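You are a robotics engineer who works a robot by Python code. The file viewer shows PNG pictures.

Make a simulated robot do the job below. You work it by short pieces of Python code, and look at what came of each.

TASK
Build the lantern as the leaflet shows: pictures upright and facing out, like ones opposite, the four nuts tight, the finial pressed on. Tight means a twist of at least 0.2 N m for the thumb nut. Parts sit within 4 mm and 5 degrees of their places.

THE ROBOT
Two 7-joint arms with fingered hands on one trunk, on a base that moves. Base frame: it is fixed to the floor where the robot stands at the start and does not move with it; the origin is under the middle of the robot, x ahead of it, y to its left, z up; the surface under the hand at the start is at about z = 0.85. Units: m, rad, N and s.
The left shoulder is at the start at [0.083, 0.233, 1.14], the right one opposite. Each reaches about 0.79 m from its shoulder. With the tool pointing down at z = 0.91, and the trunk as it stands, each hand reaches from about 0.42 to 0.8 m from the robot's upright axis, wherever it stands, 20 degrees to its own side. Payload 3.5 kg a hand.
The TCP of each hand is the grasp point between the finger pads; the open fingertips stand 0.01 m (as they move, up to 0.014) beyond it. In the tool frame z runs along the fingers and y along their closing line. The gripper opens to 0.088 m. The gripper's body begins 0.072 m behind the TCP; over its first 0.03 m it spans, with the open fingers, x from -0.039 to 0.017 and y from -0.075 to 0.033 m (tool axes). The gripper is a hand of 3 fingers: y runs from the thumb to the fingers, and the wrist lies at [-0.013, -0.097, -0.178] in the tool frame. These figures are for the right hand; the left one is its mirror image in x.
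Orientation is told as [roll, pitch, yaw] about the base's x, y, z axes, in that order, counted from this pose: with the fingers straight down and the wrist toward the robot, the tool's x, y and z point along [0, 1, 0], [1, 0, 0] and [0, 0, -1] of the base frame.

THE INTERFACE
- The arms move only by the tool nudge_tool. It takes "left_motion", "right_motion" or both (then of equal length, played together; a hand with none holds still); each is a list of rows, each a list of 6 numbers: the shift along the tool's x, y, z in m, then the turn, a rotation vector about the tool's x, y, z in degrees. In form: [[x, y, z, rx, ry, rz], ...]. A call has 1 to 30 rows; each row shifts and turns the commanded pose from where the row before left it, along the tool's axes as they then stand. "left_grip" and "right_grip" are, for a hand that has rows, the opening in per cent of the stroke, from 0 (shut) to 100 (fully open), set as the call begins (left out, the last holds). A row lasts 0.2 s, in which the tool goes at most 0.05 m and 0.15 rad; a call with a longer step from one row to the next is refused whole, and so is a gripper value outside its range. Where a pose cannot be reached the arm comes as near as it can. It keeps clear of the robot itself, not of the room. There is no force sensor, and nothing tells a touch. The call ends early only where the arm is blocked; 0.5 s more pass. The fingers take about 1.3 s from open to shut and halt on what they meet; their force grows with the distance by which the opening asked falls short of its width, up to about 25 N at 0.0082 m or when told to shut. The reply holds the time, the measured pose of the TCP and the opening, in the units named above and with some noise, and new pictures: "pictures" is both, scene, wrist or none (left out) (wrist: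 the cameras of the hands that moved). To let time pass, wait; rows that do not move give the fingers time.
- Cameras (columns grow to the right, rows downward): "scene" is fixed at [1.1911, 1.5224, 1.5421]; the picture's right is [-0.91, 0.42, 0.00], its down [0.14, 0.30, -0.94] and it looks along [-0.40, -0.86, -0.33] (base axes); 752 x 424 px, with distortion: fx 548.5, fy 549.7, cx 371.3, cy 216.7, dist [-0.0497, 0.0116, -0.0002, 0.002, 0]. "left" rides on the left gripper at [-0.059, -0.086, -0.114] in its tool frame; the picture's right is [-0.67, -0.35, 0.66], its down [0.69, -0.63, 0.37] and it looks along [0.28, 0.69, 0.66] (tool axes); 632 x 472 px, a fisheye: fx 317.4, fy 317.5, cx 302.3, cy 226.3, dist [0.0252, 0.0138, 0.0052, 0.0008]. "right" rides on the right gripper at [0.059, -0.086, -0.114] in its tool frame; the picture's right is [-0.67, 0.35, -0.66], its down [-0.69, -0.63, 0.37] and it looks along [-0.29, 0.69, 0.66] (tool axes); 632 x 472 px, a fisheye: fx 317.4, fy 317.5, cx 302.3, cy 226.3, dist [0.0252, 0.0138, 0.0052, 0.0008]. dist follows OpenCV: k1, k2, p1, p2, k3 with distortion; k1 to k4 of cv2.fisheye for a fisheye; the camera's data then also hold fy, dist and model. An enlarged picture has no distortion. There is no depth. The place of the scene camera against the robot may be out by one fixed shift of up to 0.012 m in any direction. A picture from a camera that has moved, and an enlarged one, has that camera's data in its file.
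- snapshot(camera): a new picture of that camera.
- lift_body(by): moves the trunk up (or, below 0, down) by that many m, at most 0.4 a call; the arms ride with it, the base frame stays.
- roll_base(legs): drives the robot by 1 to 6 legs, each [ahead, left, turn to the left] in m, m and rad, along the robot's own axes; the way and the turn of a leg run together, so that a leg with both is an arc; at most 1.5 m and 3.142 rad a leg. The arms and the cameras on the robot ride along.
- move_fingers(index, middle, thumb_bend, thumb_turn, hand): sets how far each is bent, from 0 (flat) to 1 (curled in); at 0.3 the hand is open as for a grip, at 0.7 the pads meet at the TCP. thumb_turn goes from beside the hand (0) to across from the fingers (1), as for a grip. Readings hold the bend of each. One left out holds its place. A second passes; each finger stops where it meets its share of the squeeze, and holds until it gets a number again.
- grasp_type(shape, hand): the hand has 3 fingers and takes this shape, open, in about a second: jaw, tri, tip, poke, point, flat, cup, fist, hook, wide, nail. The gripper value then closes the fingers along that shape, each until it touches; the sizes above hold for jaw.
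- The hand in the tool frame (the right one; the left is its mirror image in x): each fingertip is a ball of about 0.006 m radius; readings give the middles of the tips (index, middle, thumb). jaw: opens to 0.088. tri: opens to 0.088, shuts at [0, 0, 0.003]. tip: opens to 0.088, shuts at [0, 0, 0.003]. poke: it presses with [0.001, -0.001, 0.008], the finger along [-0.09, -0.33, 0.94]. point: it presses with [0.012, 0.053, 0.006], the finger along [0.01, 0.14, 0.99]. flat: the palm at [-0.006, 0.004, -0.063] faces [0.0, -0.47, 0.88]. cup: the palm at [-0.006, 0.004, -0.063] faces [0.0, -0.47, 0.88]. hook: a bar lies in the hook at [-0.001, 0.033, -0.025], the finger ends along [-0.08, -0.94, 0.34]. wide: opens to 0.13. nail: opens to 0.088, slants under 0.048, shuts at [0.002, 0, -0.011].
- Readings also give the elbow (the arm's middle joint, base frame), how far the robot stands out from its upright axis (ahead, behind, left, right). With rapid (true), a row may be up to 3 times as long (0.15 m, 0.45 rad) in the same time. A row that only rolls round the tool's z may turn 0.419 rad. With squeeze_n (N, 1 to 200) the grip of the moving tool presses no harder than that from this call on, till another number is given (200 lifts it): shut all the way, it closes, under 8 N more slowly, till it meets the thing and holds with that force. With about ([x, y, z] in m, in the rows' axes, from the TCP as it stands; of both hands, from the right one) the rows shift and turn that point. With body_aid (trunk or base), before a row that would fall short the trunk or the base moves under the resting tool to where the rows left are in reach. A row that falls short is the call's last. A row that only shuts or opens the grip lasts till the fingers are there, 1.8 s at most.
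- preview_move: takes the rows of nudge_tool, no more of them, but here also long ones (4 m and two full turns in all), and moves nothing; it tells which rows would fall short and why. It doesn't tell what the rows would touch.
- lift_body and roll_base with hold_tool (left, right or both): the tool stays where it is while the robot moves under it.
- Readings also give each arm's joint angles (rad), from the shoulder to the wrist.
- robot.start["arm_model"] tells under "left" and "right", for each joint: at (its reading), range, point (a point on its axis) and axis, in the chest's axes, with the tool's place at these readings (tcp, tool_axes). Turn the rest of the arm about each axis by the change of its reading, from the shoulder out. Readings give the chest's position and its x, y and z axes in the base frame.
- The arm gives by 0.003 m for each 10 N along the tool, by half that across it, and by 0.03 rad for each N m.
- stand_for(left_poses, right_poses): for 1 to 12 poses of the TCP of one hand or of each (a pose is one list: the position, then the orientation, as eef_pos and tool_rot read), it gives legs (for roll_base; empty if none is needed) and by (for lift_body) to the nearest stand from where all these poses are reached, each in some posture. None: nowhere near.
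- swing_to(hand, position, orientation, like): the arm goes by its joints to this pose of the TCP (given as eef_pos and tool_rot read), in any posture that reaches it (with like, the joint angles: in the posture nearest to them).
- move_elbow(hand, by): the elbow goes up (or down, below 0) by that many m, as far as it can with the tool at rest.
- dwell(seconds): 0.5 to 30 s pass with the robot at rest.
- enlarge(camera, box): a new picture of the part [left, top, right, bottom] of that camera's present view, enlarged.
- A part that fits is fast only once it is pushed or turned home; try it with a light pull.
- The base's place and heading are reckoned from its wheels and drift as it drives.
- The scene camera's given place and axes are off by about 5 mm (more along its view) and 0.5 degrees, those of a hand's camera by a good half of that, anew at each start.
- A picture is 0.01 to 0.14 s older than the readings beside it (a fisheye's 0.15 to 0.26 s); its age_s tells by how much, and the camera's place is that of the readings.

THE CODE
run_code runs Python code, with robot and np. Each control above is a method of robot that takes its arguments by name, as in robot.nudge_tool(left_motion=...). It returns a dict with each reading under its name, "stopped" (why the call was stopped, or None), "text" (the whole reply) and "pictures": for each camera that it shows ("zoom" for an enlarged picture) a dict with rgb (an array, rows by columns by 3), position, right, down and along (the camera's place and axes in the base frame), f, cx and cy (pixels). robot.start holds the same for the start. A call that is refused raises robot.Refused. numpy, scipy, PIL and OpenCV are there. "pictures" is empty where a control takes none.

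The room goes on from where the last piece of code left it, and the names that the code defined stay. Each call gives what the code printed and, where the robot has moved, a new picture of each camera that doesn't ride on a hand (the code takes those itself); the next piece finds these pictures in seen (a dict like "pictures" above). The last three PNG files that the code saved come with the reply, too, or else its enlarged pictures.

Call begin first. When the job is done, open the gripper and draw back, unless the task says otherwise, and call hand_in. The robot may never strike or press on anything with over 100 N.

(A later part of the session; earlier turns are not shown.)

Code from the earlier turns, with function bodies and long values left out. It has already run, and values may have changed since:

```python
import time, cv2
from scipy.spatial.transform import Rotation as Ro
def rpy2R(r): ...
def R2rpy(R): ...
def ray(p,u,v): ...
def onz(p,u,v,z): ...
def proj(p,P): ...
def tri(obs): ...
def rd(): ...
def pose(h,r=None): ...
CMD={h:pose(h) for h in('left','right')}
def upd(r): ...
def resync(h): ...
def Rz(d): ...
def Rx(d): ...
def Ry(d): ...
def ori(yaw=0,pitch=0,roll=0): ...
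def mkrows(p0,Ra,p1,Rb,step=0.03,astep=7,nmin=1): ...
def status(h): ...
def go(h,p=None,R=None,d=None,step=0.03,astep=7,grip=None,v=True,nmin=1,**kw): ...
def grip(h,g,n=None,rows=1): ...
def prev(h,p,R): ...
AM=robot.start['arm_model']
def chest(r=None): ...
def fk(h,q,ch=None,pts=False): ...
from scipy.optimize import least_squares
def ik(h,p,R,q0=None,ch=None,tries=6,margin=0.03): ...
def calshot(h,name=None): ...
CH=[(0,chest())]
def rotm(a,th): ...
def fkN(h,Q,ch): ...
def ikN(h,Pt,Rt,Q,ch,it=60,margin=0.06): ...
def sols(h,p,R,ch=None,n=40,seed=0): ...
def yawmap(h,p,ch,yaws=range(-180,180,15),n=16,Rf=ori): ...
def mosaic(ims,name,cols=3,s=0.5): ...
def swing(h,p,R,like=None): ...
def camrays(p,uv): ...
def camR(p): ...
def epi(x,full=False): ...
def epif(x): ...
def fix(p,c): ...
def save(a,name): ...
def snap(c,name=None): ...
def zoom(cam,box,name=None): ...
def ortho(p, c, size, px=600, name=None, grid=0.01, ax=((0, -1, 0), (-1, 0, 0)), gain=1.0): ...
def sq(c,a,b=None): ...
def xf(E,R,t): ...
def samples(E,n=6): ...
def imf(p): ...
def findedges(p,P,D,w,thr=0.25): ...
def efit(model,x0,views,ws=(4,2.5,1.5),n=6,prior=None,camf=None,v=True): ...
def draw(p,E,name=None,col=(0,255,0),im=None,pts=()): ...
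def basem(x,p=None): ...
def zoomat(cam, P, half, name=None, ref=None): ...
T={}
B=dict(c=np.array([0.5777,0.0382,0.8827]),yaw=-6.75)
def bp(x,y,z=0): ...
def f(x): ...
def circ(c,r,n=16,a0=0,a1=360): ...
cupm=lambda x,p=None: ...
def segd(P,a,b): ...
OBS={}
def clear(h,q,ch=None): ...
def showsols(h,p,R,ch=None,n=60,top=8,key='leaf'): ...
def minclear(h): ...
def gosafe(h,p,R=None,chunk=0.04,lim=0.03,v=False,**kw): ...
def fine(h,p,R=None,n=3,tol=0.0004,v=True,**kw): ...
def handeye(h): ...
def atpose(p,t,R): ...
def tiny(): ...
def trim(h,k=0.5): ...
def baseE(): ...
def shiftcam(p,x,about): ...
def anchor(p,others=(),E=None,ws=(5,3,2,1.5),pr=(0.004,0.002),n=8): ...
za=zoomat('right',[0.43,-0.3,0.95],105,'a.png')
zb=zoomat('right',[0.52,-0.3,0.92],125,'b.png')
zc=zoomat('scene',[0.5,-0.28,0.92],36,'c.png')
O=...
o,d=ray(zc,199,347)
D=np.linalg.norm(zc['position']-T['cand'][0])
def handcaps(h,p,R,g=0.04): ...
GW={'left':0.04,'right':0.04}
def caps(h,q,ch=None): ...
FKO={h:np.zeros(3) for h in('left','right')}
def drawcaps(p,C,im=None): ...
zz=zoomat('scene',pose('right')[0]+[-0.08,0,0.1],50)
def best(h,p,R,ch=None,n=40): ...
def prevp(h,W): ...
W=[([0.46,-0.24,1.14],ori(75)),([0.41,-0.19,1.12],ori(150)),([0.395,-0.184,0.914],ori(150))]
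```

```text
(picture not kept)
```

```python
def track(h,q0,W,ch=None,v=True,step=0.03):
    ch=ch or chest(); q=np.array(q0,float); p0,Ra=fk(h,q,ch); rg=np.array(AM[h]['range']); worst=(1,); lim=9; bad=0; ends=[]
    for p,R in W:
        p=np.array(p,float)-R@FKO[h]; rv=Ro.from_matrix(Ra.T@R).as_rotvec(); n=int(max(1,np.ceil(np.linalg.norm(p-p0)/step),np.ceil(np.linalg.norm(rv)/0.15)))
        for i in range(1,n+1):
            Q,e,P=ikN(h,(p0+(p-p0)*i/n)[None],(Ra@Ro.from_rotvec(rv*i/n).as_matrix())[None],q[None],ch,it=12,margin=0.03); q=Q[0]; bad=max(bad,e[0])
            lim=min(lim,np.minimum(q-rg[:,0],rg[:,1]-q).min())
            for k,(part,d) in clear(h,q,ch).items():
                if d<worst[0]: worst=(d,k,part)
        p0,Ra=p,R; ends.append(q.copy())
        if v: print('   ',q.round(2),'elb',P[0,3].round(2),'err',round(bad,3),'lim',round(lim,2),worst)
    return ends,bad,lim,worst
def swingcheck(h,q1):
    q0=np.array(rd()[h+'_joint angles']); w=(1,); zmin=9; pts=[]
    for s in np.linspace(0,1,25):
        q=q0+(q1-q0)*s; pts.append(fk(h,q)[0])
        for k,(part,d) in clear(h,q).items():
            if d<w[0]: w=(d,k,part)
    pts=np.array(pts); print('swing',w,'tcp box',pts.min(0).round(2),pts.max(0).round(2)); return w[0]
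def near(h,p,R,like,ch=None):
    Q,e,P=ikN(h,(np.array(p)-R@FKO[h])[None],R[None],np.array([like],float),ch or chest()); print('near',Q[0].round(2),round(e[0],4),P[0,3].round(2)); return Q[0]
qc=near('right',[0.395,-0.184,0.914],ori(150),[1.45,0.93,-1.75,1.54,-1.3,1.5,0.7])
e,*_=track('right',qc,[([0.40,-0.184,1.02],ori(150)),([0.5777,0.0382,1.02],ori(70)),([0.5777,0.0382,0.955],ori(70))])
e2,*_=track('right',qc,[([0.40,-0.184,1.05],ori(150)),([0.42,-0.3,1.2],ori(130))])
go('right',[0.48,-0.3,1.25],ori(50)); swingcheck('right',e2[-1]); tiny()
```

```text
near [ 1.44  0.94 -1.74  1.54 -1.28  1.49  0.68] 0.0 [ 0.3  -0.4   1.24]
    [ 1.63  1.06 -1.7   1.63 -1.25  1.68  0.69] elb [ 0.29 -0.41  1.3 ] err 0.0 lim 0.84 (0.033, 'panels', 'thumb2')
    [ 1.7   0.49 -1.68  1.06 -1.14  0.82  2.37] elb [ 0.35 -0.25  1.27] err 0.0 lim 0.64 (0.033, 'panels', 'thumb2')
    [ 1.58  0.42 -1.68  0.99 -1.15  0.75  2.32] elb [ 0.35 -0.24  1.23] err 0.0 lim 0.64 (0.033, 'panels', 'thumb2')
    [ 1.68  1.08 -1.68  1.64 -1.24  1.74  0.68] elb [ 0.29 -0.41  1.31] err 0.0 lim 0.84 (0.033, 'panels', 'thumb2')
    [ 1.92  1.37 -1.73  1.43 -1.32  2.19  0.56] elb [ 0.22 -0.45  1.37] err 0.0 lim 0.67 (0.033, 'panels', 'thumb2')
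right pos [ 0.4806 -0.2998  1.2497] rpy [-0.   0.1 50.5] err_mm [ 0.6  0.2 -0.3] aerr [-0.   0.   0.5] w 0.0878
swing (0.176, 'posts', 'f1') tcp box [ 0.42 -0.31  1.2 ] [ 0.65 -0.17  1.43]
at 177 s; pictures: scene, t.png
```

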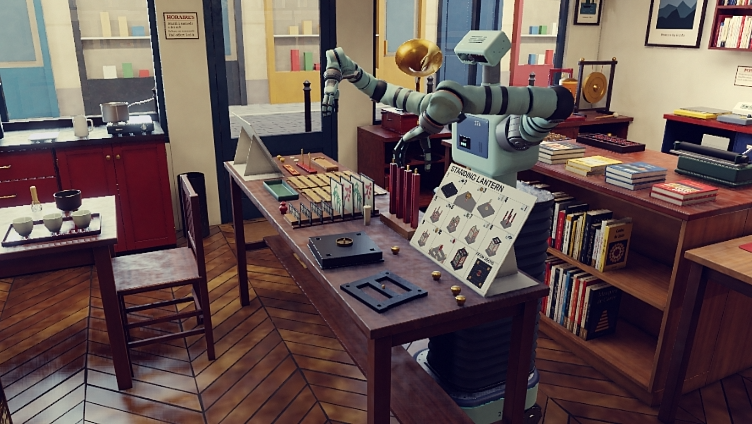

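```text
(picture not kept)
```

```python
swing('right',[0.42,-0.3,1.2],ori(130),like=e2[-1])
upd(robot.grasp_type(shape='tri',hand='right')); grip('right',55,n=6); GW['right']=0.05
W=[([0.40,-0.184,1.05],ori(150)),([0.395,-0.184,0.914],ori(150)),([0.40,-0.184,1.02],ori(150)),([0.5777,0.0382,1.02],ori(70)),([0.5777,0.0382,0.955],ori(70))]
if prevp('right',W):
    gosafe('right',*W[0],lim=0.015); gosafe('right',[0.395,-0.184,0.96],lim=0.015,v=True)
pr=snap('right','a.png'); zz=zoomat('scene',[0.42,-0.22,1.0],50,'b.png')
```

```text
right pos [ 0.4203 -0.3     1.2008] rpy [  0.1  -0.2 129.9] err_mm [0.3 0.  0.8] aerr [ 0.1  0.2 -0.1] w 0.0878 [1.906, 1.375, -1.695, 1.45, -1.316, 2.183, 0.585] [0.2161, -0.4561, 1.3654]
right pos [ 0.4201 -0.2997  1.2008] rpy [  0.2  -0.2 130.1] err_mm [0.1 0.3 0.8] aerr [0.  0.3 0.1] w 0.0492 [0.48, 0.48, 0.47, 0.99]
12 rows: every row is in reach | right 
right pos [ 0.3983 -0.1846  1.0478] rpy [  0.3  -0.2 149.8] err_mm [-1.7 -0.6 -2.2] aerr [-0.2  0.3 -0.2] w 0.0492 ('posts', ('palm', 0.044))
1 posts palm 0.038 [0.2876, -0.4132, 1.2916] [1.595, 1.068, -1.649, 1.669, -1.279, 1.681, 0.731]
2 posts palm 0.038 [0.2937, -0.4093, 1.2783] [1.541, 1.04, -1.66, 1.651, -1.293, 1.625, 0.731]
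3 posts palm 0.036 [0.2968, -0.4081, 1.2547] [1.487, 1.005, -1.67, 1.627, -1.307, 1.573, 0.733]
right pos [ 0.3938 -0.1834  0.961 ] rpy [  0.3  -0.2 149.8] err_mm [-1.2  0.6  1. ] aerr [-0.2  0.3 -0.2] w 0.0492 ('posts', ('palm', 0.036))
at 190 s; pictures: scene, a.png, b.png
```

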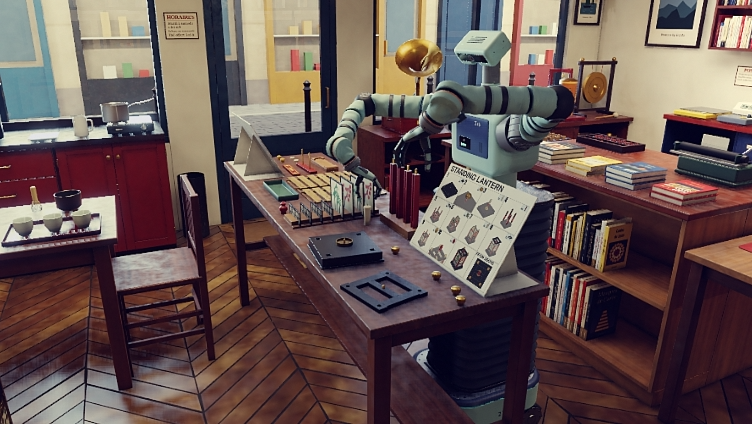

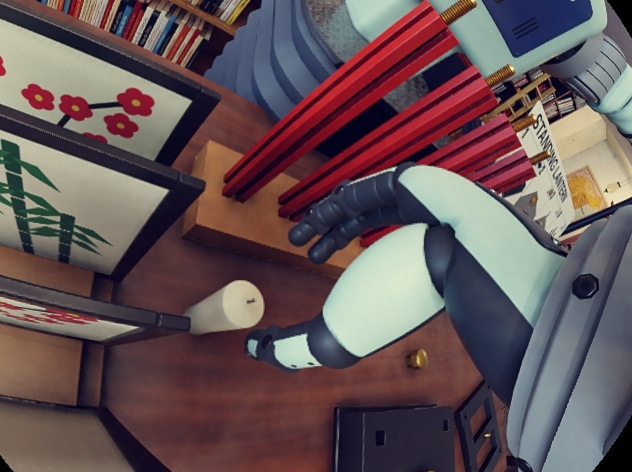

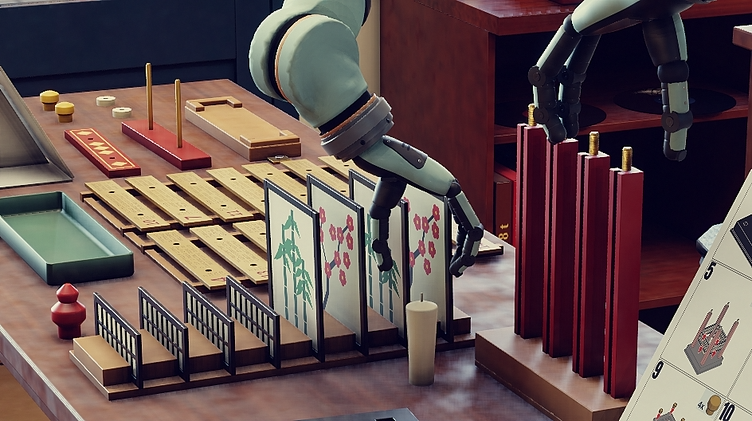

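```python
print(tri([(pr,244,304),(zz,421.5,304.5)]))
gosafe('right',[0.395,-0.184,0.914],lim=0.008,chunk=0.015,v=True)
zz=zoomat('scene',[0.42,-0.22,0.96],40,'a.png')
grip('right',0,n=6); print(rd()['right_fingertips'])
pr=snap('right','b.png')
```

```text
(array([ 0.3951, -0.1842,  0.9196]), [0.0007, 0.0007])
1 panels thumb2 0.034 [0.2967, -0.406, 1.25] [1.466, 0.995, -1.676, 1.613, -1.314, 1.557, 0.728]
2 panels thumb2 0.035 [0.3012, -0.4051, 1.2417] [1.445, 0.977, -1.681, 1.595, -1.318, 1.538, 0.724]
3 panels cam 0.026 [0.3007, -0.4008, 1.2408] [1.424, 0.962, -1.684, 1.576, -1.323, 1.524, 0.716]
4 panels cam 0.016 [0.3009, -0.3999, 1.2277] [1.405, 0.946, -1.688, 1.559, -1.326, 1.506, 0.714]
right pos [ 0.3956 -0.183   0.9138] rpy [  0.2  -0.2 149.8] err_mm [ 0.6  1.  -0.2] aerr [-0.1  0.2 -0.2] w 0.0492 ('panels', ('cam', 0.016))
right pos [ 0.3952 -0.1828  0.9135] rpy [  0.2  -0.2 149.8] err_mm [ 0.2  1.2 -0.5] aerr [-0.1  0.2 -0.2] w 0.0198 [0.62, 0.62, 0.59, 1.0]
[[0.0074, 0.0145, 0.0043], [-0.0067, 0.0149, 0.0028], [0.0005, -0.0184, 0.0017]]
at 194 s; pictures: scene, a.png, b.png
```

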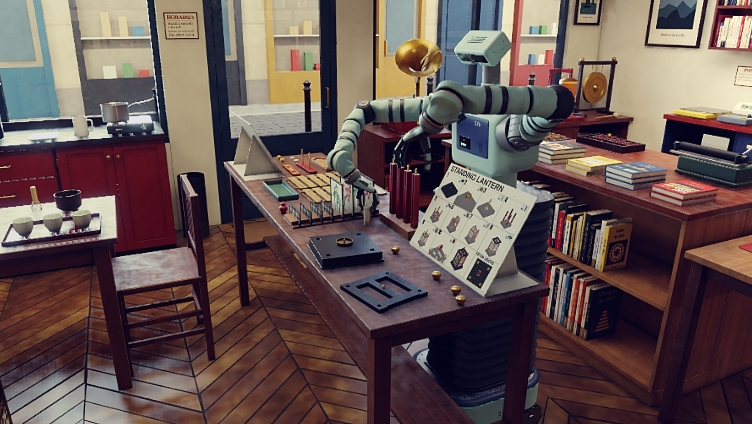

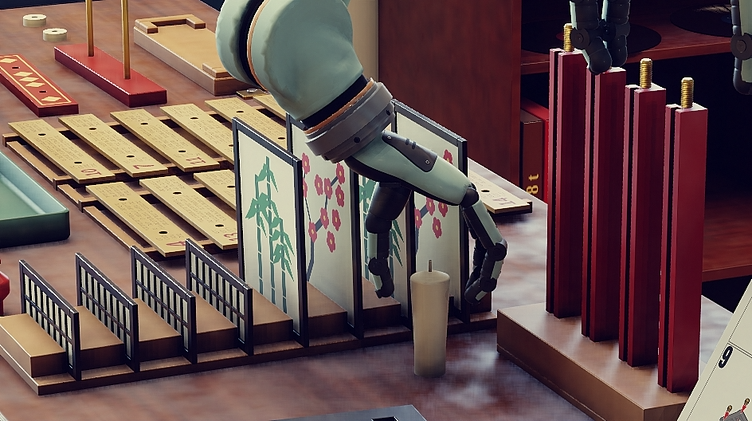

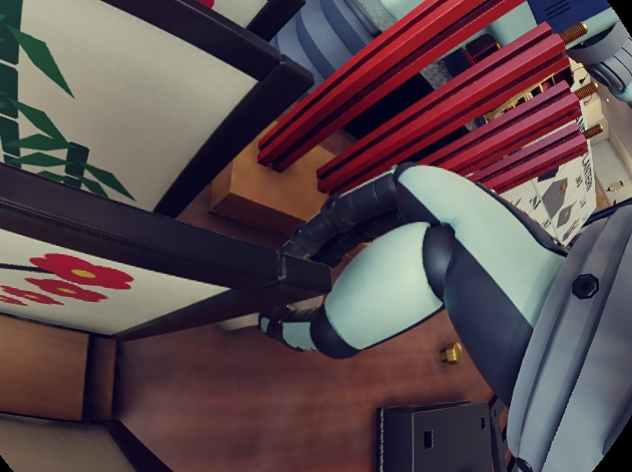

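```python
GW['right']=0.02
go('right',d=[0,0,0.02],step=0.007)
gosafe('right',[0.40,-0.18,1.02],lim=0.01)
zz=zoomat('scene',pose('right')[0],36,'c.png')
gosafe('right',[0.5777,0.0382,1.02],ori(60))
gosafe('right',[0.5777,0.0382,0.975],v=True,chunk=0.02)
pr=snap('right'); z1=zoomat('right',B['c']+[0,0,0.04],50,'a.png'); z2=zoomat('scene',B['c']+[0,0,0.03],36,'b.png')
```

```text
right pos [ 0.3936 -0.1838  0.9338] rpy [  0.2  -0.1 149.8] err_mm [-1.4  0.2 -0.2] aerr [-0.1  0.1 -0.2] w 0.0191
right pos [ 0.4002 -0.1803  1.0211] rpy [  0.2  -0.1 149.8] err_mm [ 0.2 -0.3  1.1] aerr [-0.1  0.1 -0.2] w 0.0187 ('posts', ('palm', 0.048))
right pos [0.5777 0.0398 1.0185] rpy [ 0.1 -0.1 60.2] err_mm [ 0.   1.6 -1.5] aerr [0.2 0.  0.2] w 0.018 ('posts', ('upper', 0.145))
1 posts upper 0.14 [0.3532, -0.2529, 1.2759] [1.724, 0.504, -1.744, 1.162, -1.279, 0.674, 2.745]
2 posts upper 0.132 [0.3496, -0.2506, 1.2629] [1.698, 0.489, -1.751, 1.152, -1.285, 0.649, 2.747]
3 posts upper 0.124 [0.3525, -0.2502, 1.2549] [1.67, 0.469, -1.752, 1.127, -1.286, 0.632, 2.738]
right pos [0.5787 0.0405 0.9741] rpy [-0.1 -0.2 60.2] err_mm [ 1.   2.3 -0.9] aerr [ 0.2 -0.2  0.2] w 0.0179 ('posts', ('upper', 0.124))
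at 208 s; pictures: scene, c.png, a.png, b.png
```

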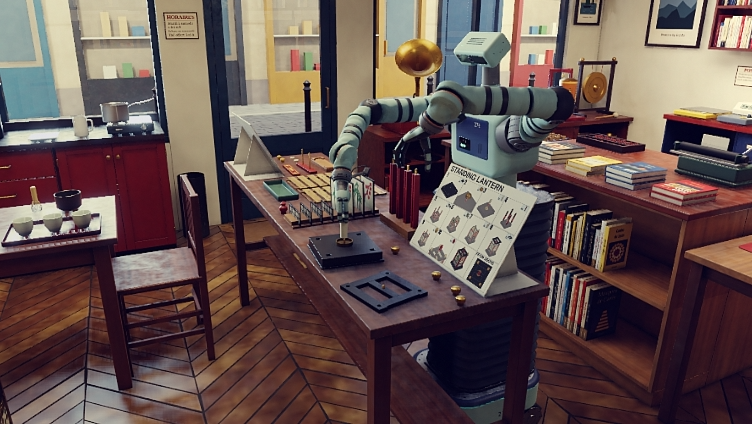

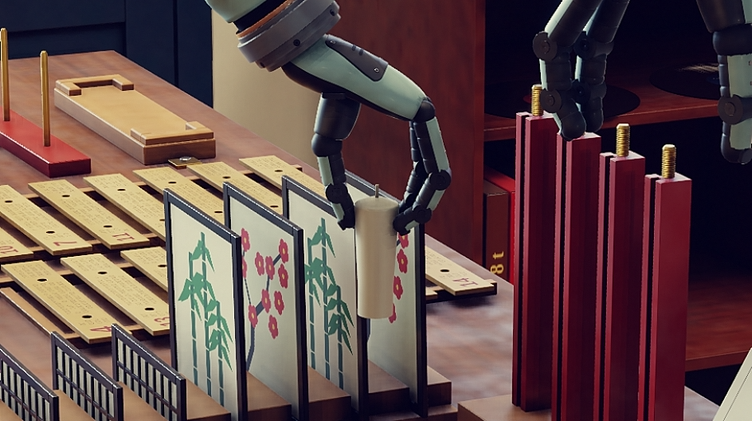

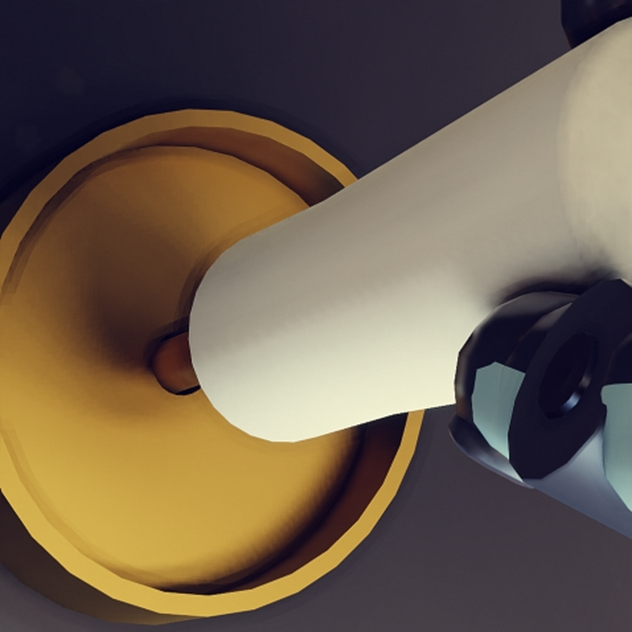

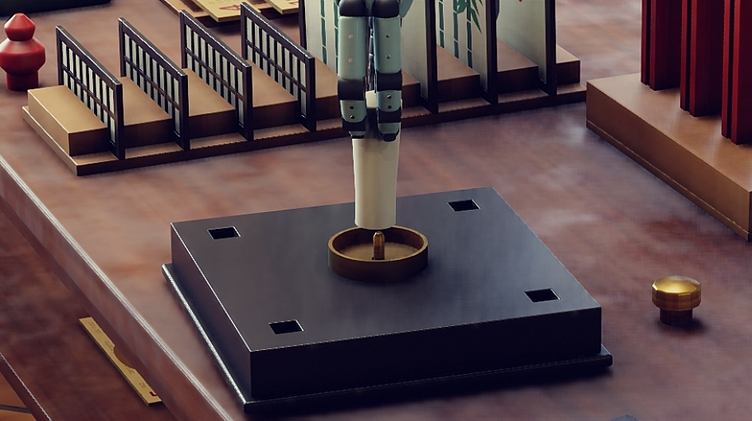

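```python
def fitcirc(obs,x0,r=None):
    def f(x): return np.r_[[(np.linalg.norm(onz(p,u,v,x[2])[:2]-x[:2])-x[3])*1000 for p,u,v in obs],0 if r is None else (x[3]-r)*1e4]
    s=least_squares(f,x0,x_scale=1e-3); print('circ',s.x,s.fun.round(2)); return s.x
pra,z1a=anchor(pr,[z1]); z2a,=anchor(z2,ws=(4,2,1.5))
obs=[(z1a,u,v) for u,v in[(290,442),(250,435),(212,405),(192,355),(192,305),(215,262),(246,237)]]+[(z2a,355.5,222),(z2a,395.5,222),(z2a,375.5,229.5)]
x=fitcirc(obs,[*B['c'][:2],0.911,0.011]); print((x[:3]-B['c'])*1000)
print('pin foot',(onz(z1a,180,363,B['c'][2]+0.003)-B['c'])*1000,(onz(z2a,378.5,258,B['c'][2]+0.003)-B['c'])*1000)
save(draw(z1a,circ(x[:3],x[3])+[(B['c'],B['c']+[0,0,0.08])]),'a.png')
```

```text
anchor right [ 0.12 -0.03  0.02] [-0.3  0.4 -1.4]
anchor scene [0. 0. 0.] [-0.2  0.6  0.4]
circ [0.5795 0.038  0.9099 0.0107] [ 0.44  0.17 -0.08 -0.46 -0.32 -0.32  0.02 -0.4   0.84  0.11  0.  ]
[ 1.799  -0.1761 24.244 ]
pin foot [0.9155 0.1403 3.    ] [-0.2058 -0.0426  3.    ]
at 208 s; pictures: a.png
```

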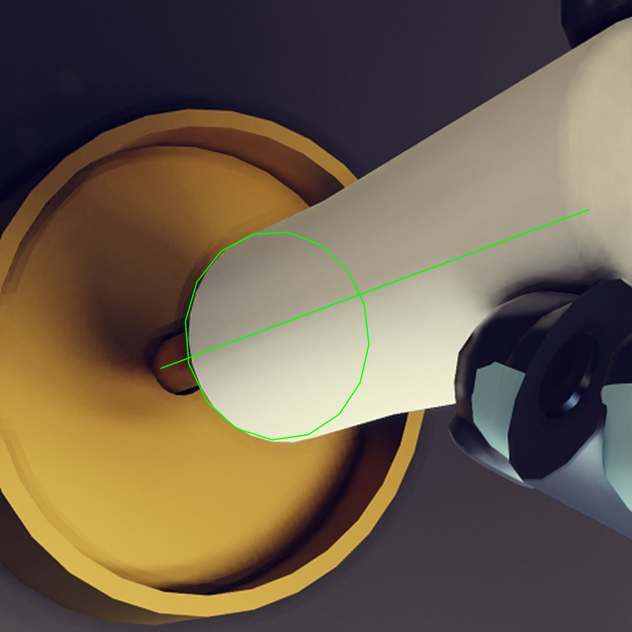

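```python
go('right',d=[-0.0016,0,-0.004],step=0.002)
z0=zoomat('scene',B['c']+[0,0,0.03],36)
go('right',d=[0,0,-0.009],step=0.0015)
z1=zoomat('right',B['c']+[0,0,0.03],50,'a.png'); z2=zoomat('scene',B['c']+[0,0,0.03],36)
mosaic([z0['rgb'][40:320,260:500],z2['rgb'][40:320,260:500]],'b.png',2,2); print(rd()['right_fingertips'])
```

```text
right pos [0.5767 0.04   0.9698] rpy [-0.1 -0.2 60.2] err_mm [ 0.6  1.8 -1.2] aerr [ 0.1 -0.2  0.2] w 0.0179
right pos [0.5759 0.0392 0.9609] rpy [-0.1 -0.2 60.2] err_mm [-0.2  1.  -1.1] aerr [ 0.2 -0.2  0.2] w 0.0176
[[0.0066, 0.0135, 0.0045], [-0.007, 0.0149, 0.0027], [0.0008, -0.0193, 0.0034]]
at 211 s; pictures: scene, a.png, b.png
```

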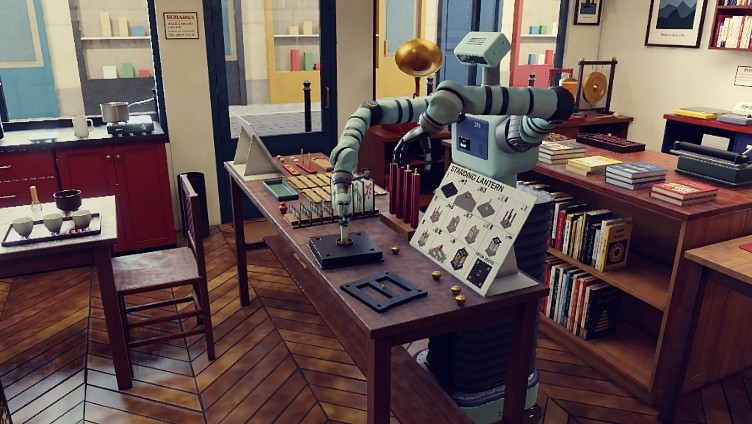

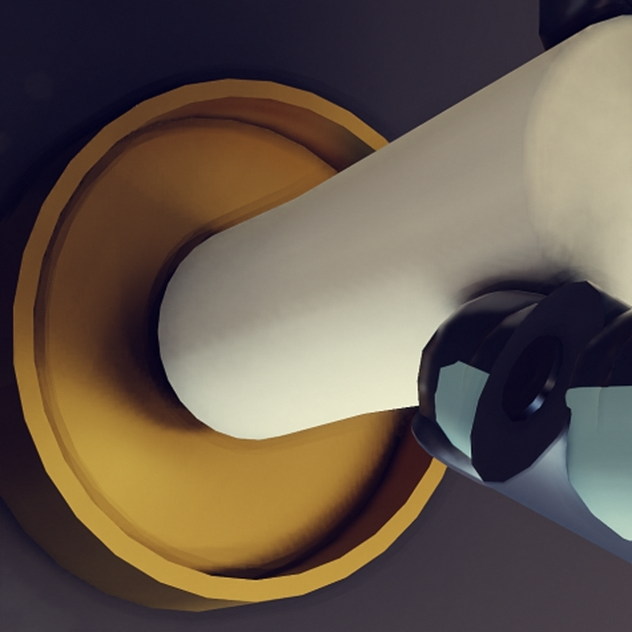

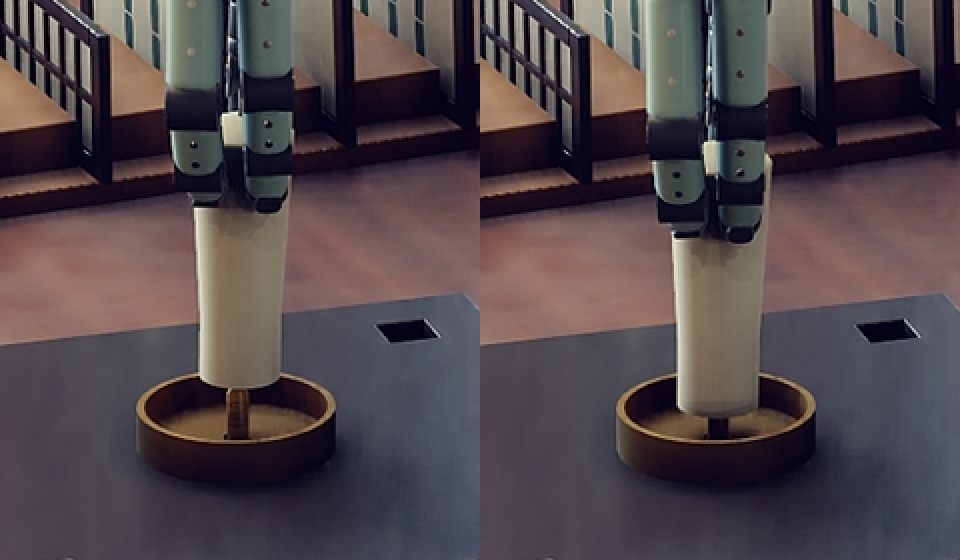

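```python
go('right',d=[0,0,-0.0085],step=0.0015); z0=zoomat('scene',B['c']+[0,0,0.03],36); print(rd()['right_fingertips'])
go('right',d=[0,0,-0.003],step=0.0015); z1=zoomat('scene',B['c']+[0,0,0.03],36); print(rd()['right_fingertips'])
z2=zoomat('right',B['c']+[0,0,0.03],50,'a.png')
mosaic([z['rgb'][40:320,260:500] for z in(z0,z1)],'b.png',2,2)
```

```text
right pos [0.5771 0.0379 0.9547] rpy [-0.1 -0.2 60.2] err_mm [ 1.  -0.3  1.2] aerr [ 0.2 -0.2  0.2] w 0.0179
[[0.0079, 0.0129, 0.0038], [-0.007, 0.0149, 0.0027], [-0.0006, -0.0188, 0.0029]]
right pos [0.5771 0.0386 0.9529] rpy [-0.1 -0.2 60.2] err_mm [1.  0.4 2.4] aerr [ 0.2 -0.2  0.2] w 0.018
[[0.0079, 0.0129, 0.0038], [-0.007, 0.0149, 0.0027], [-0.0006, -0.0188, 0.0029]]
at 213 s; pictures: scene, a.png, b.png
```

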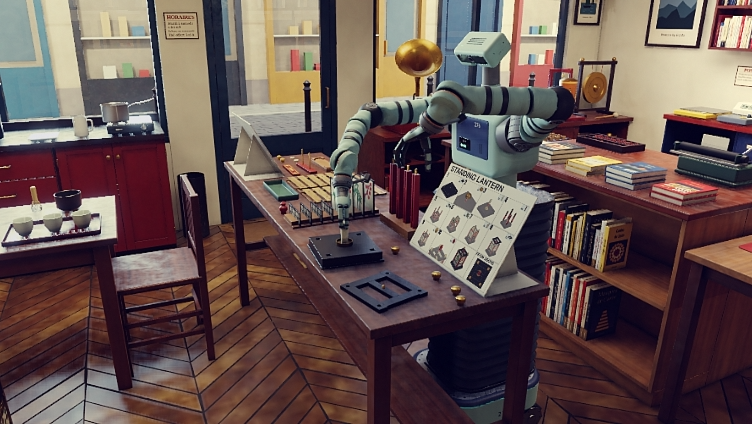

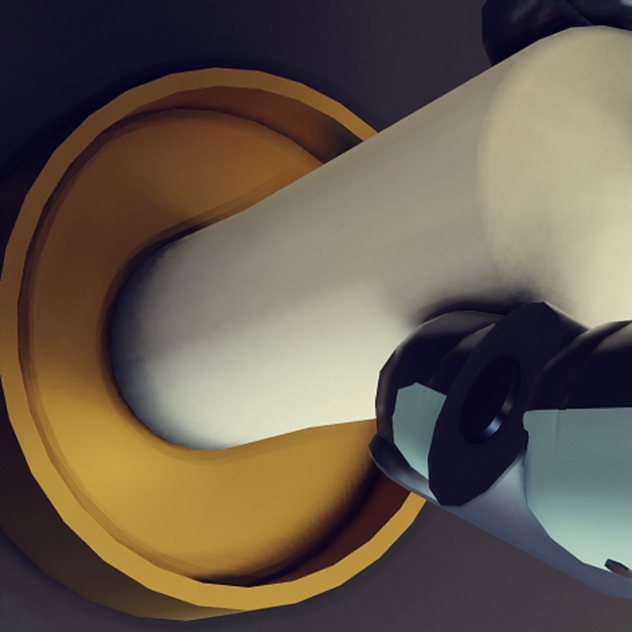

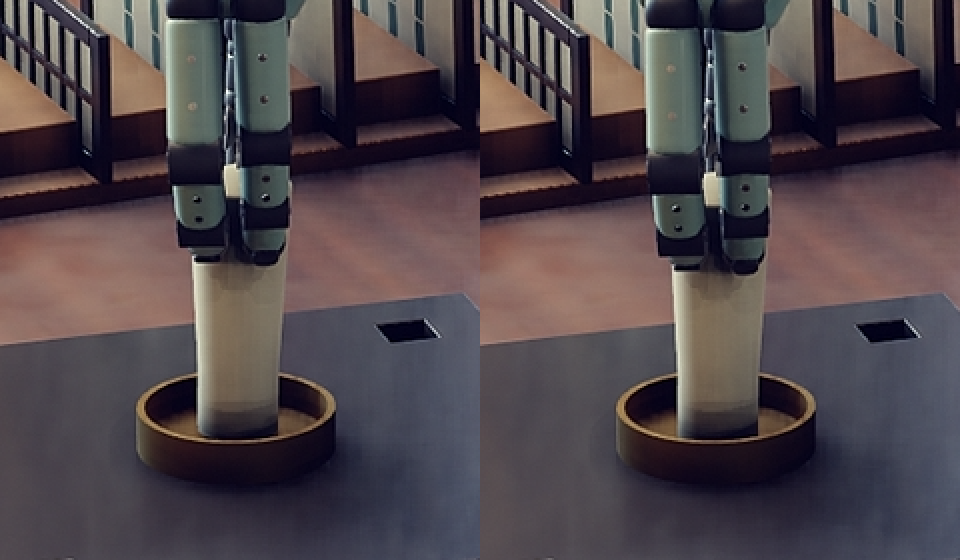

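```python
go('right',d=[0,0,0.002],v=False); grip('right',55); go('right',d=[0,0,0.06],step=0.015)
pr=snap('right'); z1=zoomat('right',B['c']+[0,0,0.04],60,'a.png'); z2=zoomat('scene',B['c']+[0,0,0.03],36)
z2a,=anchor(z2,ws=(4,2,1.5))
save(draw(z2a,circ(B['c']+[0,0,0.0725],0.014)),'b.png')
```

```text
right pos [0.577  0.0386 0.9525] rpy [-0.1 -0.2 60.2] err_mm [0.9 0.4 0. ] aerr [ 0.2 -0.2  0.2] w 0.0503 [0.47, 0.48, 0.47, 1.0]
right pos [0.5767 0.0396 1.0123] rpy [-0.1 -0.2 60.2] err_mm [ 0.6  1.4 -0.2] aerr [ 0.1 -0.2  0.2] w 0.0504
anchor scene [0. 0. 0.] [-0.3  0.6  0.4]
at 216 s; pictures: scene, a.png, b.png
```

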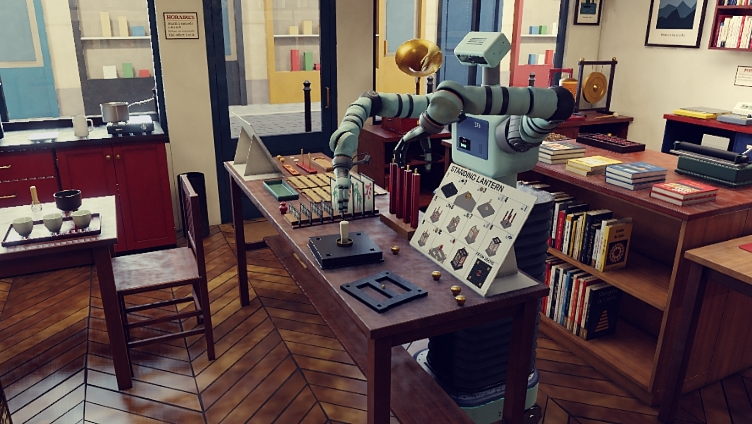

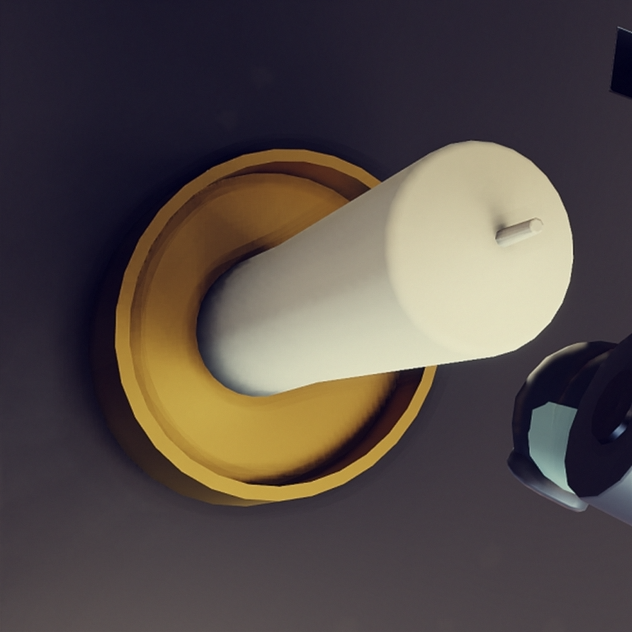

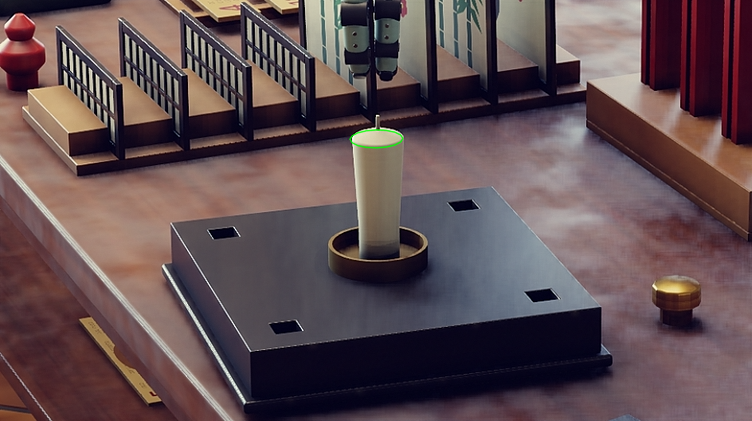

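```python
go('right',[0.55,-0.15,1.18],ori(90))
PY=[-0.175,-0.119,-0.064,-0.009]
HOLE={'NL':(-1,1,0),'NR':(-1,-1,90),'FL':(1,1,-90),'FR':(1,-1,180)}
OBS['chest']=np.array([[0.10,y,z] for y in np.linspace(-0.11,0.11,6) for z in np.linspace(1.02,1.33,8)])
sv=OBS.pop('posts')
def bestq(h,p,R,ch,n=40):
    Q,P=sols(h,np.array(p),R,ch,n); out={}
    for q,PP in zip(Q,P):
        c=clear(h,q,ch); m=min(v[1] for k,v in c.items() if not(k=='chest' and v[0]=='upper')); br='A' if q[5]<0 else 'B'
        if PP[3,2]>1.1 and q[2]<0.3 and m>out.get(br,(-1,))[0]: out[br]=(m,q.round(1).tolist())
    return out
for ci in(0,1):
  print('trunk',CH[ci][0])
  for h in('right','left'):
    for yaw in(0,90,180,-90):
        print(' pick',h,yaw,[{k:v[0] for k,v in bestq(h,[0.294,y,1.05],ori(yaw),CH[ci][1]).items()} for y in PY])
    for k,(i,j,dy) in HOLE.items():
        print(' place',h,k,{yaw:{kk:v[0] for kk,v in bestq(h,bp(.07*i,.07*j,0.17),ori(yaw-6.75),CH[ci][1]).items()} for yaw in(0,90,180,-90)})
OBS['posts']=sv; tiny()
```

```text
right pos [ 0.5515 -0.15    1.1825] rpy [ 0.2 -0.2 90. ] err_mm [1.5 0.  2.5] aerr [0.2 0.2 0. ] w 0.0504
trunk 0
 pick right 0 [{}, {}, {}, {'B': 0.033, 'A': 0.033}]
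 pick right 90 [{'B': 0.079, 'A': 0.079}, {}, {'B': 0.098, 'A': 0.098}, {'B': 0.059, 'A': 0.059}]
 pick right 180 [{'B': 0.085, 'A': 0.066}, {'B': 0.133, 'A': 0.133}, {'A': 0.104, 'B': 0.104}, {'A': 0.055, 'B': 0.055}]
 pick right -90 [{'B': 0.075}, {'B': 0.114}, {'B': 0.079}, {'B': 0.063}]
 place right NL {0: {'A': 0.185, 'B': 0.19}, 90: {'A': 0.23, 'B': 0.227}, 180: {}, -90: {}}
 place right NR {0: {'B': 0.18, 'A': 0.202}, 90: {'B': 0.207, 'A': 0.207}, 180: {'B': 0.197, 'A': 0.188}, -90: {'B': 0.201}}
 place right FL {0: {'A': 0.16, 'B': 0.16}, 90: {}, 180: {}, -90: {}}
 place right FR {0: {'B': 0.156, 'A': 0.236}, 90: {'B': 0.184, 'A': 0.185}, 180: {}, -90: {}}
 pick left 0 [{'A': 0.077, 'B': 0.042}, {'B': 0.039, 'A': 0.098}, {'B': 0.034, 'A': 0.087}, {'B': 0.024, 'A': 0.047}]
 pick left 90 [{'B': 0.068, 'A': 0.063}, {'B': 0.065, 'A': 0.089}, {'B': 0.067}, {'B': 0.046}]
 pick left 180 [{'B': 0.046, 'A': 0.05}, {'B': 0.049, 'A': 0.058}, {'B': 0.051, 'A': 0.065}, {'A': 0.058, 'B': 0.052}]
 pick left -90 [{'A': 0.065, 'B': 0.065}, {'A': 0.087, 'B': 0.087}, {'A': 0.055, 'B': 0.055}, {'A': 0.047, 'B': 0.047}]
 place left NL {0: {'B': 0.001, 'A': 0.087}, 90: {'B': 0.058, 'A': 0.071}, 180: {'B': 0.036, 'A': 0.023}, -90: {'B': 0.059, 'A': 0.063}}
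 place left NR {0: {'B': 0.017, 'A': 0.091}, 90: {'B': 0.05}, 180: {}, -90: {'B': 0.06, 'A': 0.064}}
 place left FL {0: {'B': 0.022, 'A': 0.053}, 90: {}, 180: {}, -90: {}}
 place left FR {0: {'B': 0.03, 'A': 0.045}, 90: {}, 180: {}, -90: {}}
trunk 0.1
 pick right 0 [{}, {}, {}, {'B': 0.033, 'A': 0.033}]
 pick right 90 [{'A': 0.079, 'B': 0.079}, {'B': 0.123, 'A': 0.123}, {'B': 0.098, 'A': 0.098}, {'B': 0.059, 'A': 0.059}]
 pick right 180 [{'B': 0.085}, {'B': 0.133}, {'B': 0.104, 'A': 0.104}, {'B': 0.055, 'A': 0.055}]
 pick right -90 [{'B': 0.075}, {'B': 0.114}, {'B': 0.079}, {'B': 0.063}]
 place right NL {0: {'A': 0.198, 'B': 0.198}, 90: {'B': 0.23, 'A': 0.23}, 180: {}, -90: {}}
 place right NR {0: {'B': 0.202, 'A': 0.202}, 90: {'B': 0.207, 'A': 0.207}, 180: {'B': 0.218, 'A': 0.218}, -90: {'B': 0.201}}
 place right FL {0: {}, 90: {}, 180: {}, -90: {}}
 place right FR {0: {'A': 0.253, 'B': 0.22}, 90: {}, 180: {}, -90: {}}
 pick left 0 [{'B': 0.077, 'A': 0.077}, {'A': 0.126, 'B': 0.126}, {'B': 0.087, 'A': 0.087}, {'B': 0.047, 'A': 0.047}]
 pick left 90 [{'B': 0.073}, {'B': 0.113}, {'B': 0.09}, {'B': 0.046}]
 pick left 180 [{'B': 0.079, 'A': 0.079}, {'B': 0.128, 'A': 0.128}, {'B': 0.11, 'A': 0.11}, {'B': 0.058, 'A': 0.058}]
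 pick left -90 [{'B': 0.065, 'A': 0.065}, {'B': 0.087, 'A': 0.087}, {'B': 0.055, 'A': 0.055}, {'B': 0.047, 'A': 0.047}]
 place left NL {0: {'B': 0.079, 'A': 0.171}, 90: {'B': 0.146, 'A': 0.154}, 180: {'B': 0.111, 'A': 0.108}, -90: {'B': 0.142, 'A': 0.148}}
 place left NR {0: {'B': 0.118, 'A': 0.175}, 90: {'B': 0.138}, 180: {}, -90: {'B': 0.142, 'A': 0.15}}
 place left FL {0: {'B': 0.137, 'A': 0.138}, 90: {}, 180: {}, -90: {}}
 place left FR {0: {'B': 0.129, 'A': 0.125}, 90: {}, 180: {}, -90: {}}
at 219 s; pictures: scene, t.png
```

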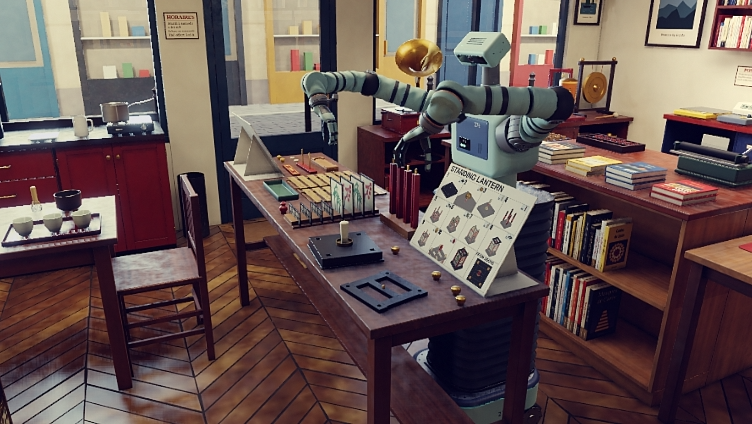

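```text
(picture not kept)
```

```python
def pathpts(W,step=0.04,astep=10):
    # W: list of (p,yaw)
    out=[(np.array(W[0][0],float),W[0][1])]
    for (p0,y0),(p1,y1) in zip(W[:-1],W[1:]):
        p0=np.array(p0,float);p1=np.array(p1,float); n=int(max(1,np.ceil(np.linalg.norm(p1-p0)/step),np.ceil(abs(y1-y0)/astep)))
        out+=[(p0+(p1-p0)*i/n,y0+(y1-y0)*i/n) for i in range(1,n+1)]
    return out
def armclearN(P,keys=('leaf','posts')):
    O=np.concatenate([OBS[k][::3] for k in keys if k in OBS]); d=9
    for i,j,r in((2,3,0.055),(3,5,0.048)):
        a=P[:,i,None];b=P[:,j,None]; t=np.clip(((O-a)*(b-a)).sum(2)/((b-a)**2).sum(2),0,1)
        d=np.minimum(d,np.linalg.norm(O-a-t[...,None]*(b-a),axis=2).min(1)-r)
    return d
def particles(h,W,ch=None,N=120,Rf=ori,margin=0.1,q0=None,keys=('leaf','posts')):
    ch=ch or chest(); pts=pathpts(W); rg=np.array(AM[h]['range']); rng=np.random.default_rng(1)
    Q=rng.uniform(rg[:,0],rg[:,1],(N*2,7)) if q0 is None else np.tile(q0,(N,1)); H=None
    for k,(p,y) in enumerate(pts):
        R=Rf(y); n=len(Q)
        Qn,e,P=ikN(h,np.tile(p-R@FKO[h],(n,1)),np.tile(R,(n,1,1)),Q+(rng.normal(0,0.15,Q.shape) if k else 0),ch,it=8 if k else 50,margin=margin)
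        ok=(e<0.004)&(armclearN(P,keys)>0.03)&(Qn[:,2]<0.3)&(P[:,3,2]>1.1)
        if k: ok&=np.abs(Qn-Q).max(1)<0.7
        if not ok.any(): return None,(k,len(pts),y)
        idx=rng.choice(np.where(ok)[0],N); Q=Qn[idx]; H=Q[:,None] if H is None else np.concatenate([H[idx],Q[:,None]],1)
    cost=np.abs(np.diff(H,axis=1)).sum((1,2)); return H[cost.argmin()],pts
def postW(y,hole,ya,yb):
    i,j,_=HOLE[hole]; t=bp(.07*i,.07*j,0.17)
    return [([0.294,y,1.05],ya),([0.294,y,1.10],ya),([0.42,y,1.12],ya),([0.45,(y+t[1])/2,1.14],yb),(t+[0,0,0.06],yb),(t,yb)]
t0=time.time()
for ci in(0,1):
  for h in('right','left'):
    for hole,(i,j,dy) in HOLE.items():
        for ya in(90,180,-180,-90,270,-270):
            for k in(-1,0,1):
                yb=ya+dy-6.75+360*k
                if abs(yb)>180 or abs(yb-ya)>200: continue
                H,info=particles(h,postW(-0.119 if h=='right' else -0.064,hole,ya,yb),CH[ci][1],N=60)
                if H is not None: print(CH[ci][0],h,hole,ya,yb,H[0].round(1),H[-1].round(1))
print(time.time()-t0); tiny()
```

```text
0 right NR -180 -96.75 [ 2.6  0.9 -2.2  2.1 -0.8  1.6  0.4] [ 2.5  0.2 -2.3  1.1 -1.4  2.1 -1.3]
0 right NR -90 -6.75 [ 2.   0.8 -1.3  2.3 -2.1  2.7 -0.8] [ 2.2  0.8 -1.6  1.9 -2.2  1.6 -1.9]
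0 right FR -180 -6.75 [ 2.4  1.  -2.   2.1 -0.9  1.7  0.5] [ 2.4  0.6 -2.1  1.3 -1.6  1.  -2.2]
0 right FR 270 83.25 [ 2.   0.8 -1.3  2.3 -2.1  2.7 -0.8] [ 1.9  0.6 -1.4  0.7 -1.3  1.5  1.7]
0 left NL 90 83.25 [ 2.3  0.2 -1.4  1.6 -2.   2.6 -0.8] [ 2.3  0.6 -2.   1.5 -2.   2.2 -1.4]
0 left NL -90 -96.75 [ 2.6  0.8 -1.9  2.2 -0.8  0.3  2.9] [ 2.2  1.1 -1.9  1.5 -0.8  1.2  1.6]
0 left NR -180 -96.75 [ 2.5  0.4 -2.   1.6 -2.7 -1.6 -1.7] [ 2.5  0.6 -2.4  1.4 -2.6 -1.  -1.2]
0 left NR -90 -6.75 [ 2.7  0.8 -2.   2.2  2.8 -0.3 -0.4] [ 2.8  0.4 -2.4  1.8  2.2 -0.6  1.5]
0 left FL 90 -6.75 [ 2.3  0.2 -1.4  1.6 -2.   2.6 -0.8] [ 2.2  0.8 -1.9  1.3 -1.7  1.  -2.5]
0.1 right NL 90 83.25 [ 0.7  1.  -0.5  2.4 -2.1  1.7  2.4] [ 1.3  0.2 -0.7  1.1 -2.3  1.6  2.2]
0.1 right NR -180 -96.75 [ 2.1  0.8 -2.1  2.  -0.9  1.4  0.5] [ 2.1  0.1 -2.1  1.  -1.8  2.1 -1.2]
0.1 right NR -90 -6.75 [ 2.2  0.6 -1.9  2.2 -1.7  1.8 -0.4] [ 2.1  0.6 -1.9  1.8 -2.2  1.2 -1.6]
0.1 right FR -180 -6.75 [ 2.1  0.8 -2.1  2.  -0.9  1.4  0.5] [ 2.1  0.4 -2.3  1.1 -1.6  0.8 -2.1]
0.1 left NL 90 83.25 [ 1.9  0.1 -1.5  1.6 -2.2  2.5 -0.7] [ 1.9  0.5 -1.9  1.4 -2.2  2.1 -1.3]
0.1 left NL 180 173.25 [ 2.3  0.2 -2.1  1.5 -2.8 -1.4 -1.9] [ 1.9  0.2 -2.5  0.6 -2.4 -2.5 -2. ]
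0.1 left NL -90 -96.75 [ 2.4  0.5 -2.1  2.2  0.6  0.   1.5] [ 2.1  0.7 -2.4  1.4 -0.1  1.   1.1]
0.1 left NR -180 -96.75 [ 2.3  0.2 -2.2  1.5 -2.7 -1.4 -2. ] [ 2.2  0.4 -2.4  1.3 -2.6 -0.9 -1.4]
0.1 left NR -90 -6.75 [ 1.8  0.7 -1.6  2.2  1.6 -0.7  0.5] [ 2.1  0.5 -1.9  1.7  1.5 -1.1  2. ]
0.1 left FL 90 -6.75 [ 1.8  0.1 -1.4  1.6 -2.4  2.7 -0.9] [ 1.6  0.7 -1.4  1.2 -2.2  1.2 -2.6]
0.1 left FR 180 -6.75 [ 2.1  0.3 -1.9  1.5 -0.7  1.5  0.6] [ 1.8  0.3 -1.7  0.9 -2.   1.1 -2.4]
33.41037964820862
at 219 s; pictures: t.png
```

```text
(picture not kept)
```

```python
GW['right']=0.045
W=[([0.42,-0.2,1.18],ori(135)),([0.294,-0.175,1.14],ori(180))]
print(rd()['right_joint angles'])
if prevp('right',W+[([0.294,-0.175,1.05],ori(180))]):
    gosafe('right',*W[0]); gosafe('right',*W[1],lim=0.02)
    print(rd()['right_joint angles'],rd()['right_elbow'],clear('right',rd()['right_joint angles']))
    grip('right',45)
    gosafe('right',[0.294,-0.175,1.11],lim=0.0)
def postE(x,p=None,top=True):
    # x: shoulder centre (3), yaw
    a=0.01; E=sq([0,0,0],a)+[([i*a,j*a,0],[i*a,j*a,-0.06]) for i in(1,-1) for j in(1,-1)]
    return xf(E,Rz(x[3]),np.array(x[:3]))
z1=zoomat('right',[0.294,-0.175,1.06],60); z2=zoomat('scene',[0.294,-0.175,1.08],36)
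save(draw(z1,postE([0.2935,-0.175,1.071,0])),'a.png'); save(draw(z2,postE([0.2935,-0.175,1.071,0])),'b.png')
```

```text
[1.829, 0.974, -1.555, 1.155, -1.1, 1.531, 1.59]
8 rows: every row is in reach | right 
right pos [ 0.4182 -0.2002  1.1809] rpy [  0.    0.2 134.9] err_mm [-1.8 -0.2  0.9] aerr [-0.1 -0.1 -0.1] w 0.0504 ('posts', ('f1', 0.123))
right pos [ 0.294  -0.1753  1.1392] rpy [  0.    0.1 179.7] err_mm [ 0.  -0.3 -0.8] aerr [-0.  -0.1 -0.3] w 0.0504 ('posts', ('thumb', 0.044))
[1.862, 1.182, -1.541, 2.061, -1.311, 2.012, 0.515] [0.2589, -0.4197, 1.358] {'leaf': ('f2', 0.22), 'panels': ('thumb', 0.152), 'chest': ('upper', 0.128), 'posts': ('thumb', 0.044)}
right pos [ 0.2945 -0.1762  1.1403] rpy [ -0.1   0.  179.8] err_mm [ 0.5 -1.2  0.3] aerr [ 0.1 -0.  -0.2] w 0.0393 [0.52, 0.52, 0.53, 1.0]
right pos [ 0.2931 -0.177   1.1084] rpy [   0.1   -0.1 -179.9] err_mm [-0.9 -2.  -1.6] aerr [-0.1  0.1  0.1] w 0.0393 ('posts', ('thumb', 0.019))
at 228 s; pictures: scene, a.png, b.png
```

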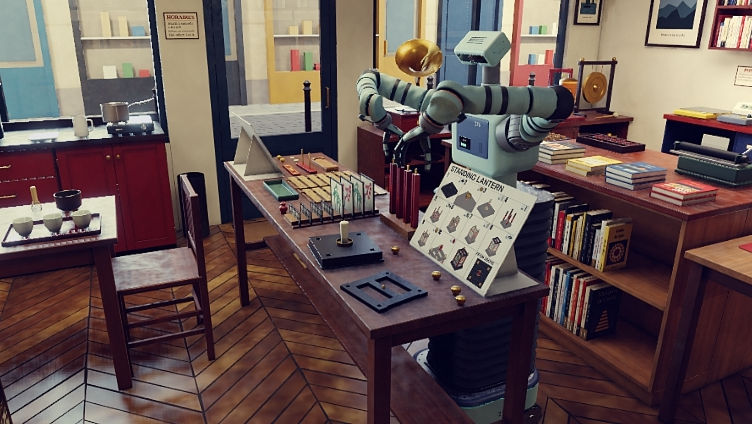

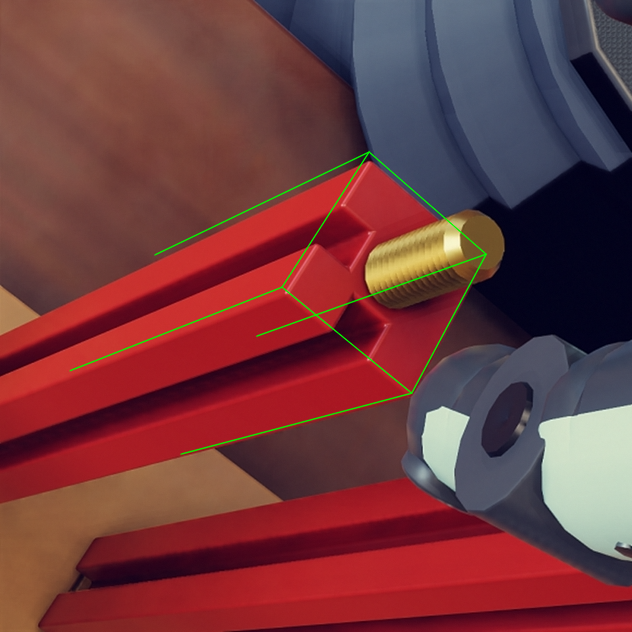

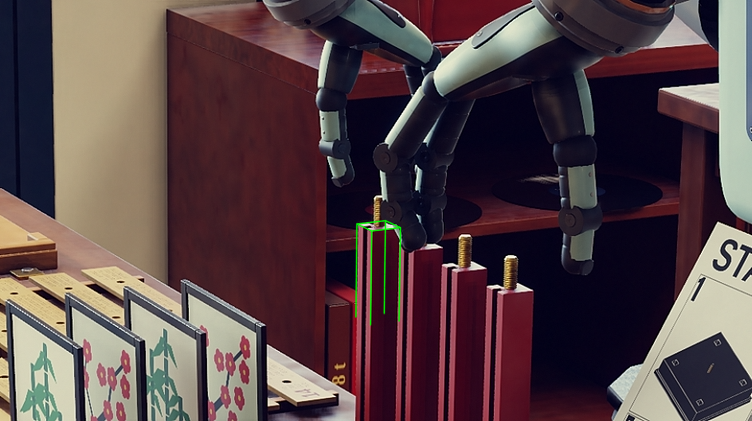

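```python
go('left',[0.5,0.36,1.27])
go('right',[0.2938,-0.1745,1.05],step=0.015)
z0=zoom('right',[200,200,400,400])
grip('right',0,n=15); print(rd()['right_fingertips'])
z1=zoom('right',[200,200,400,400])
go('right',d=[0,0,0.045],step=0.005); print(rd()['right_fingertips'])
z2=zoom('right',[200,200,400,400]); z3=zoomat('scene',[0.294,-0.175,1.0],45,'b.png')
mosaic([z['rgb'] for z in(z0,z1,z2)],'a.png',3,0.7)
```

```text
left pos [0.5022 0.3604 1.2677] rpy [  0.   -0.2 -60. ] err_mm [ 2.2  0.4 -2.3] aerr [-0.2 -0.1 -0. ] w 0.0687
right pos [ 0.2935 -0.1747  1.0488] rpy [   0.1   -0.1 -179.8] err_mm [-0.3 -0.2 -1.2] aerr [-0.1  0.1  0.2] w 0.0393
right pos [ 0.2939 -0.1744  1.049 ] rpy [   0.1   -0.1 -179.8] err_mm [ 0.1  0.1 -1. ] aerr [-0.1  0.1  0.2] w 0.0169 [0.65, 0.63, 0.6, 1.0]
[[0.0067, 0.0105, 0.0031], [-0.0074, 0.0139, 0.0033], [-0.0004, -0.0183, 0.0031]]
right pos [ 0.2936 -0.1738  1.0958] rpy [   0.1    0.1 -179.8] err_mm [-0.2  0.7  0.8] aerr [-0.1 -0.1  0.2] w 0.0147
[[0.0074, 0.01, 0.0025], [-0.0083, 0.0105, 0.002], [-0.0008, -0.0126, 0.002]]
at 235 s; pictures: scene, b.png, a.png
```

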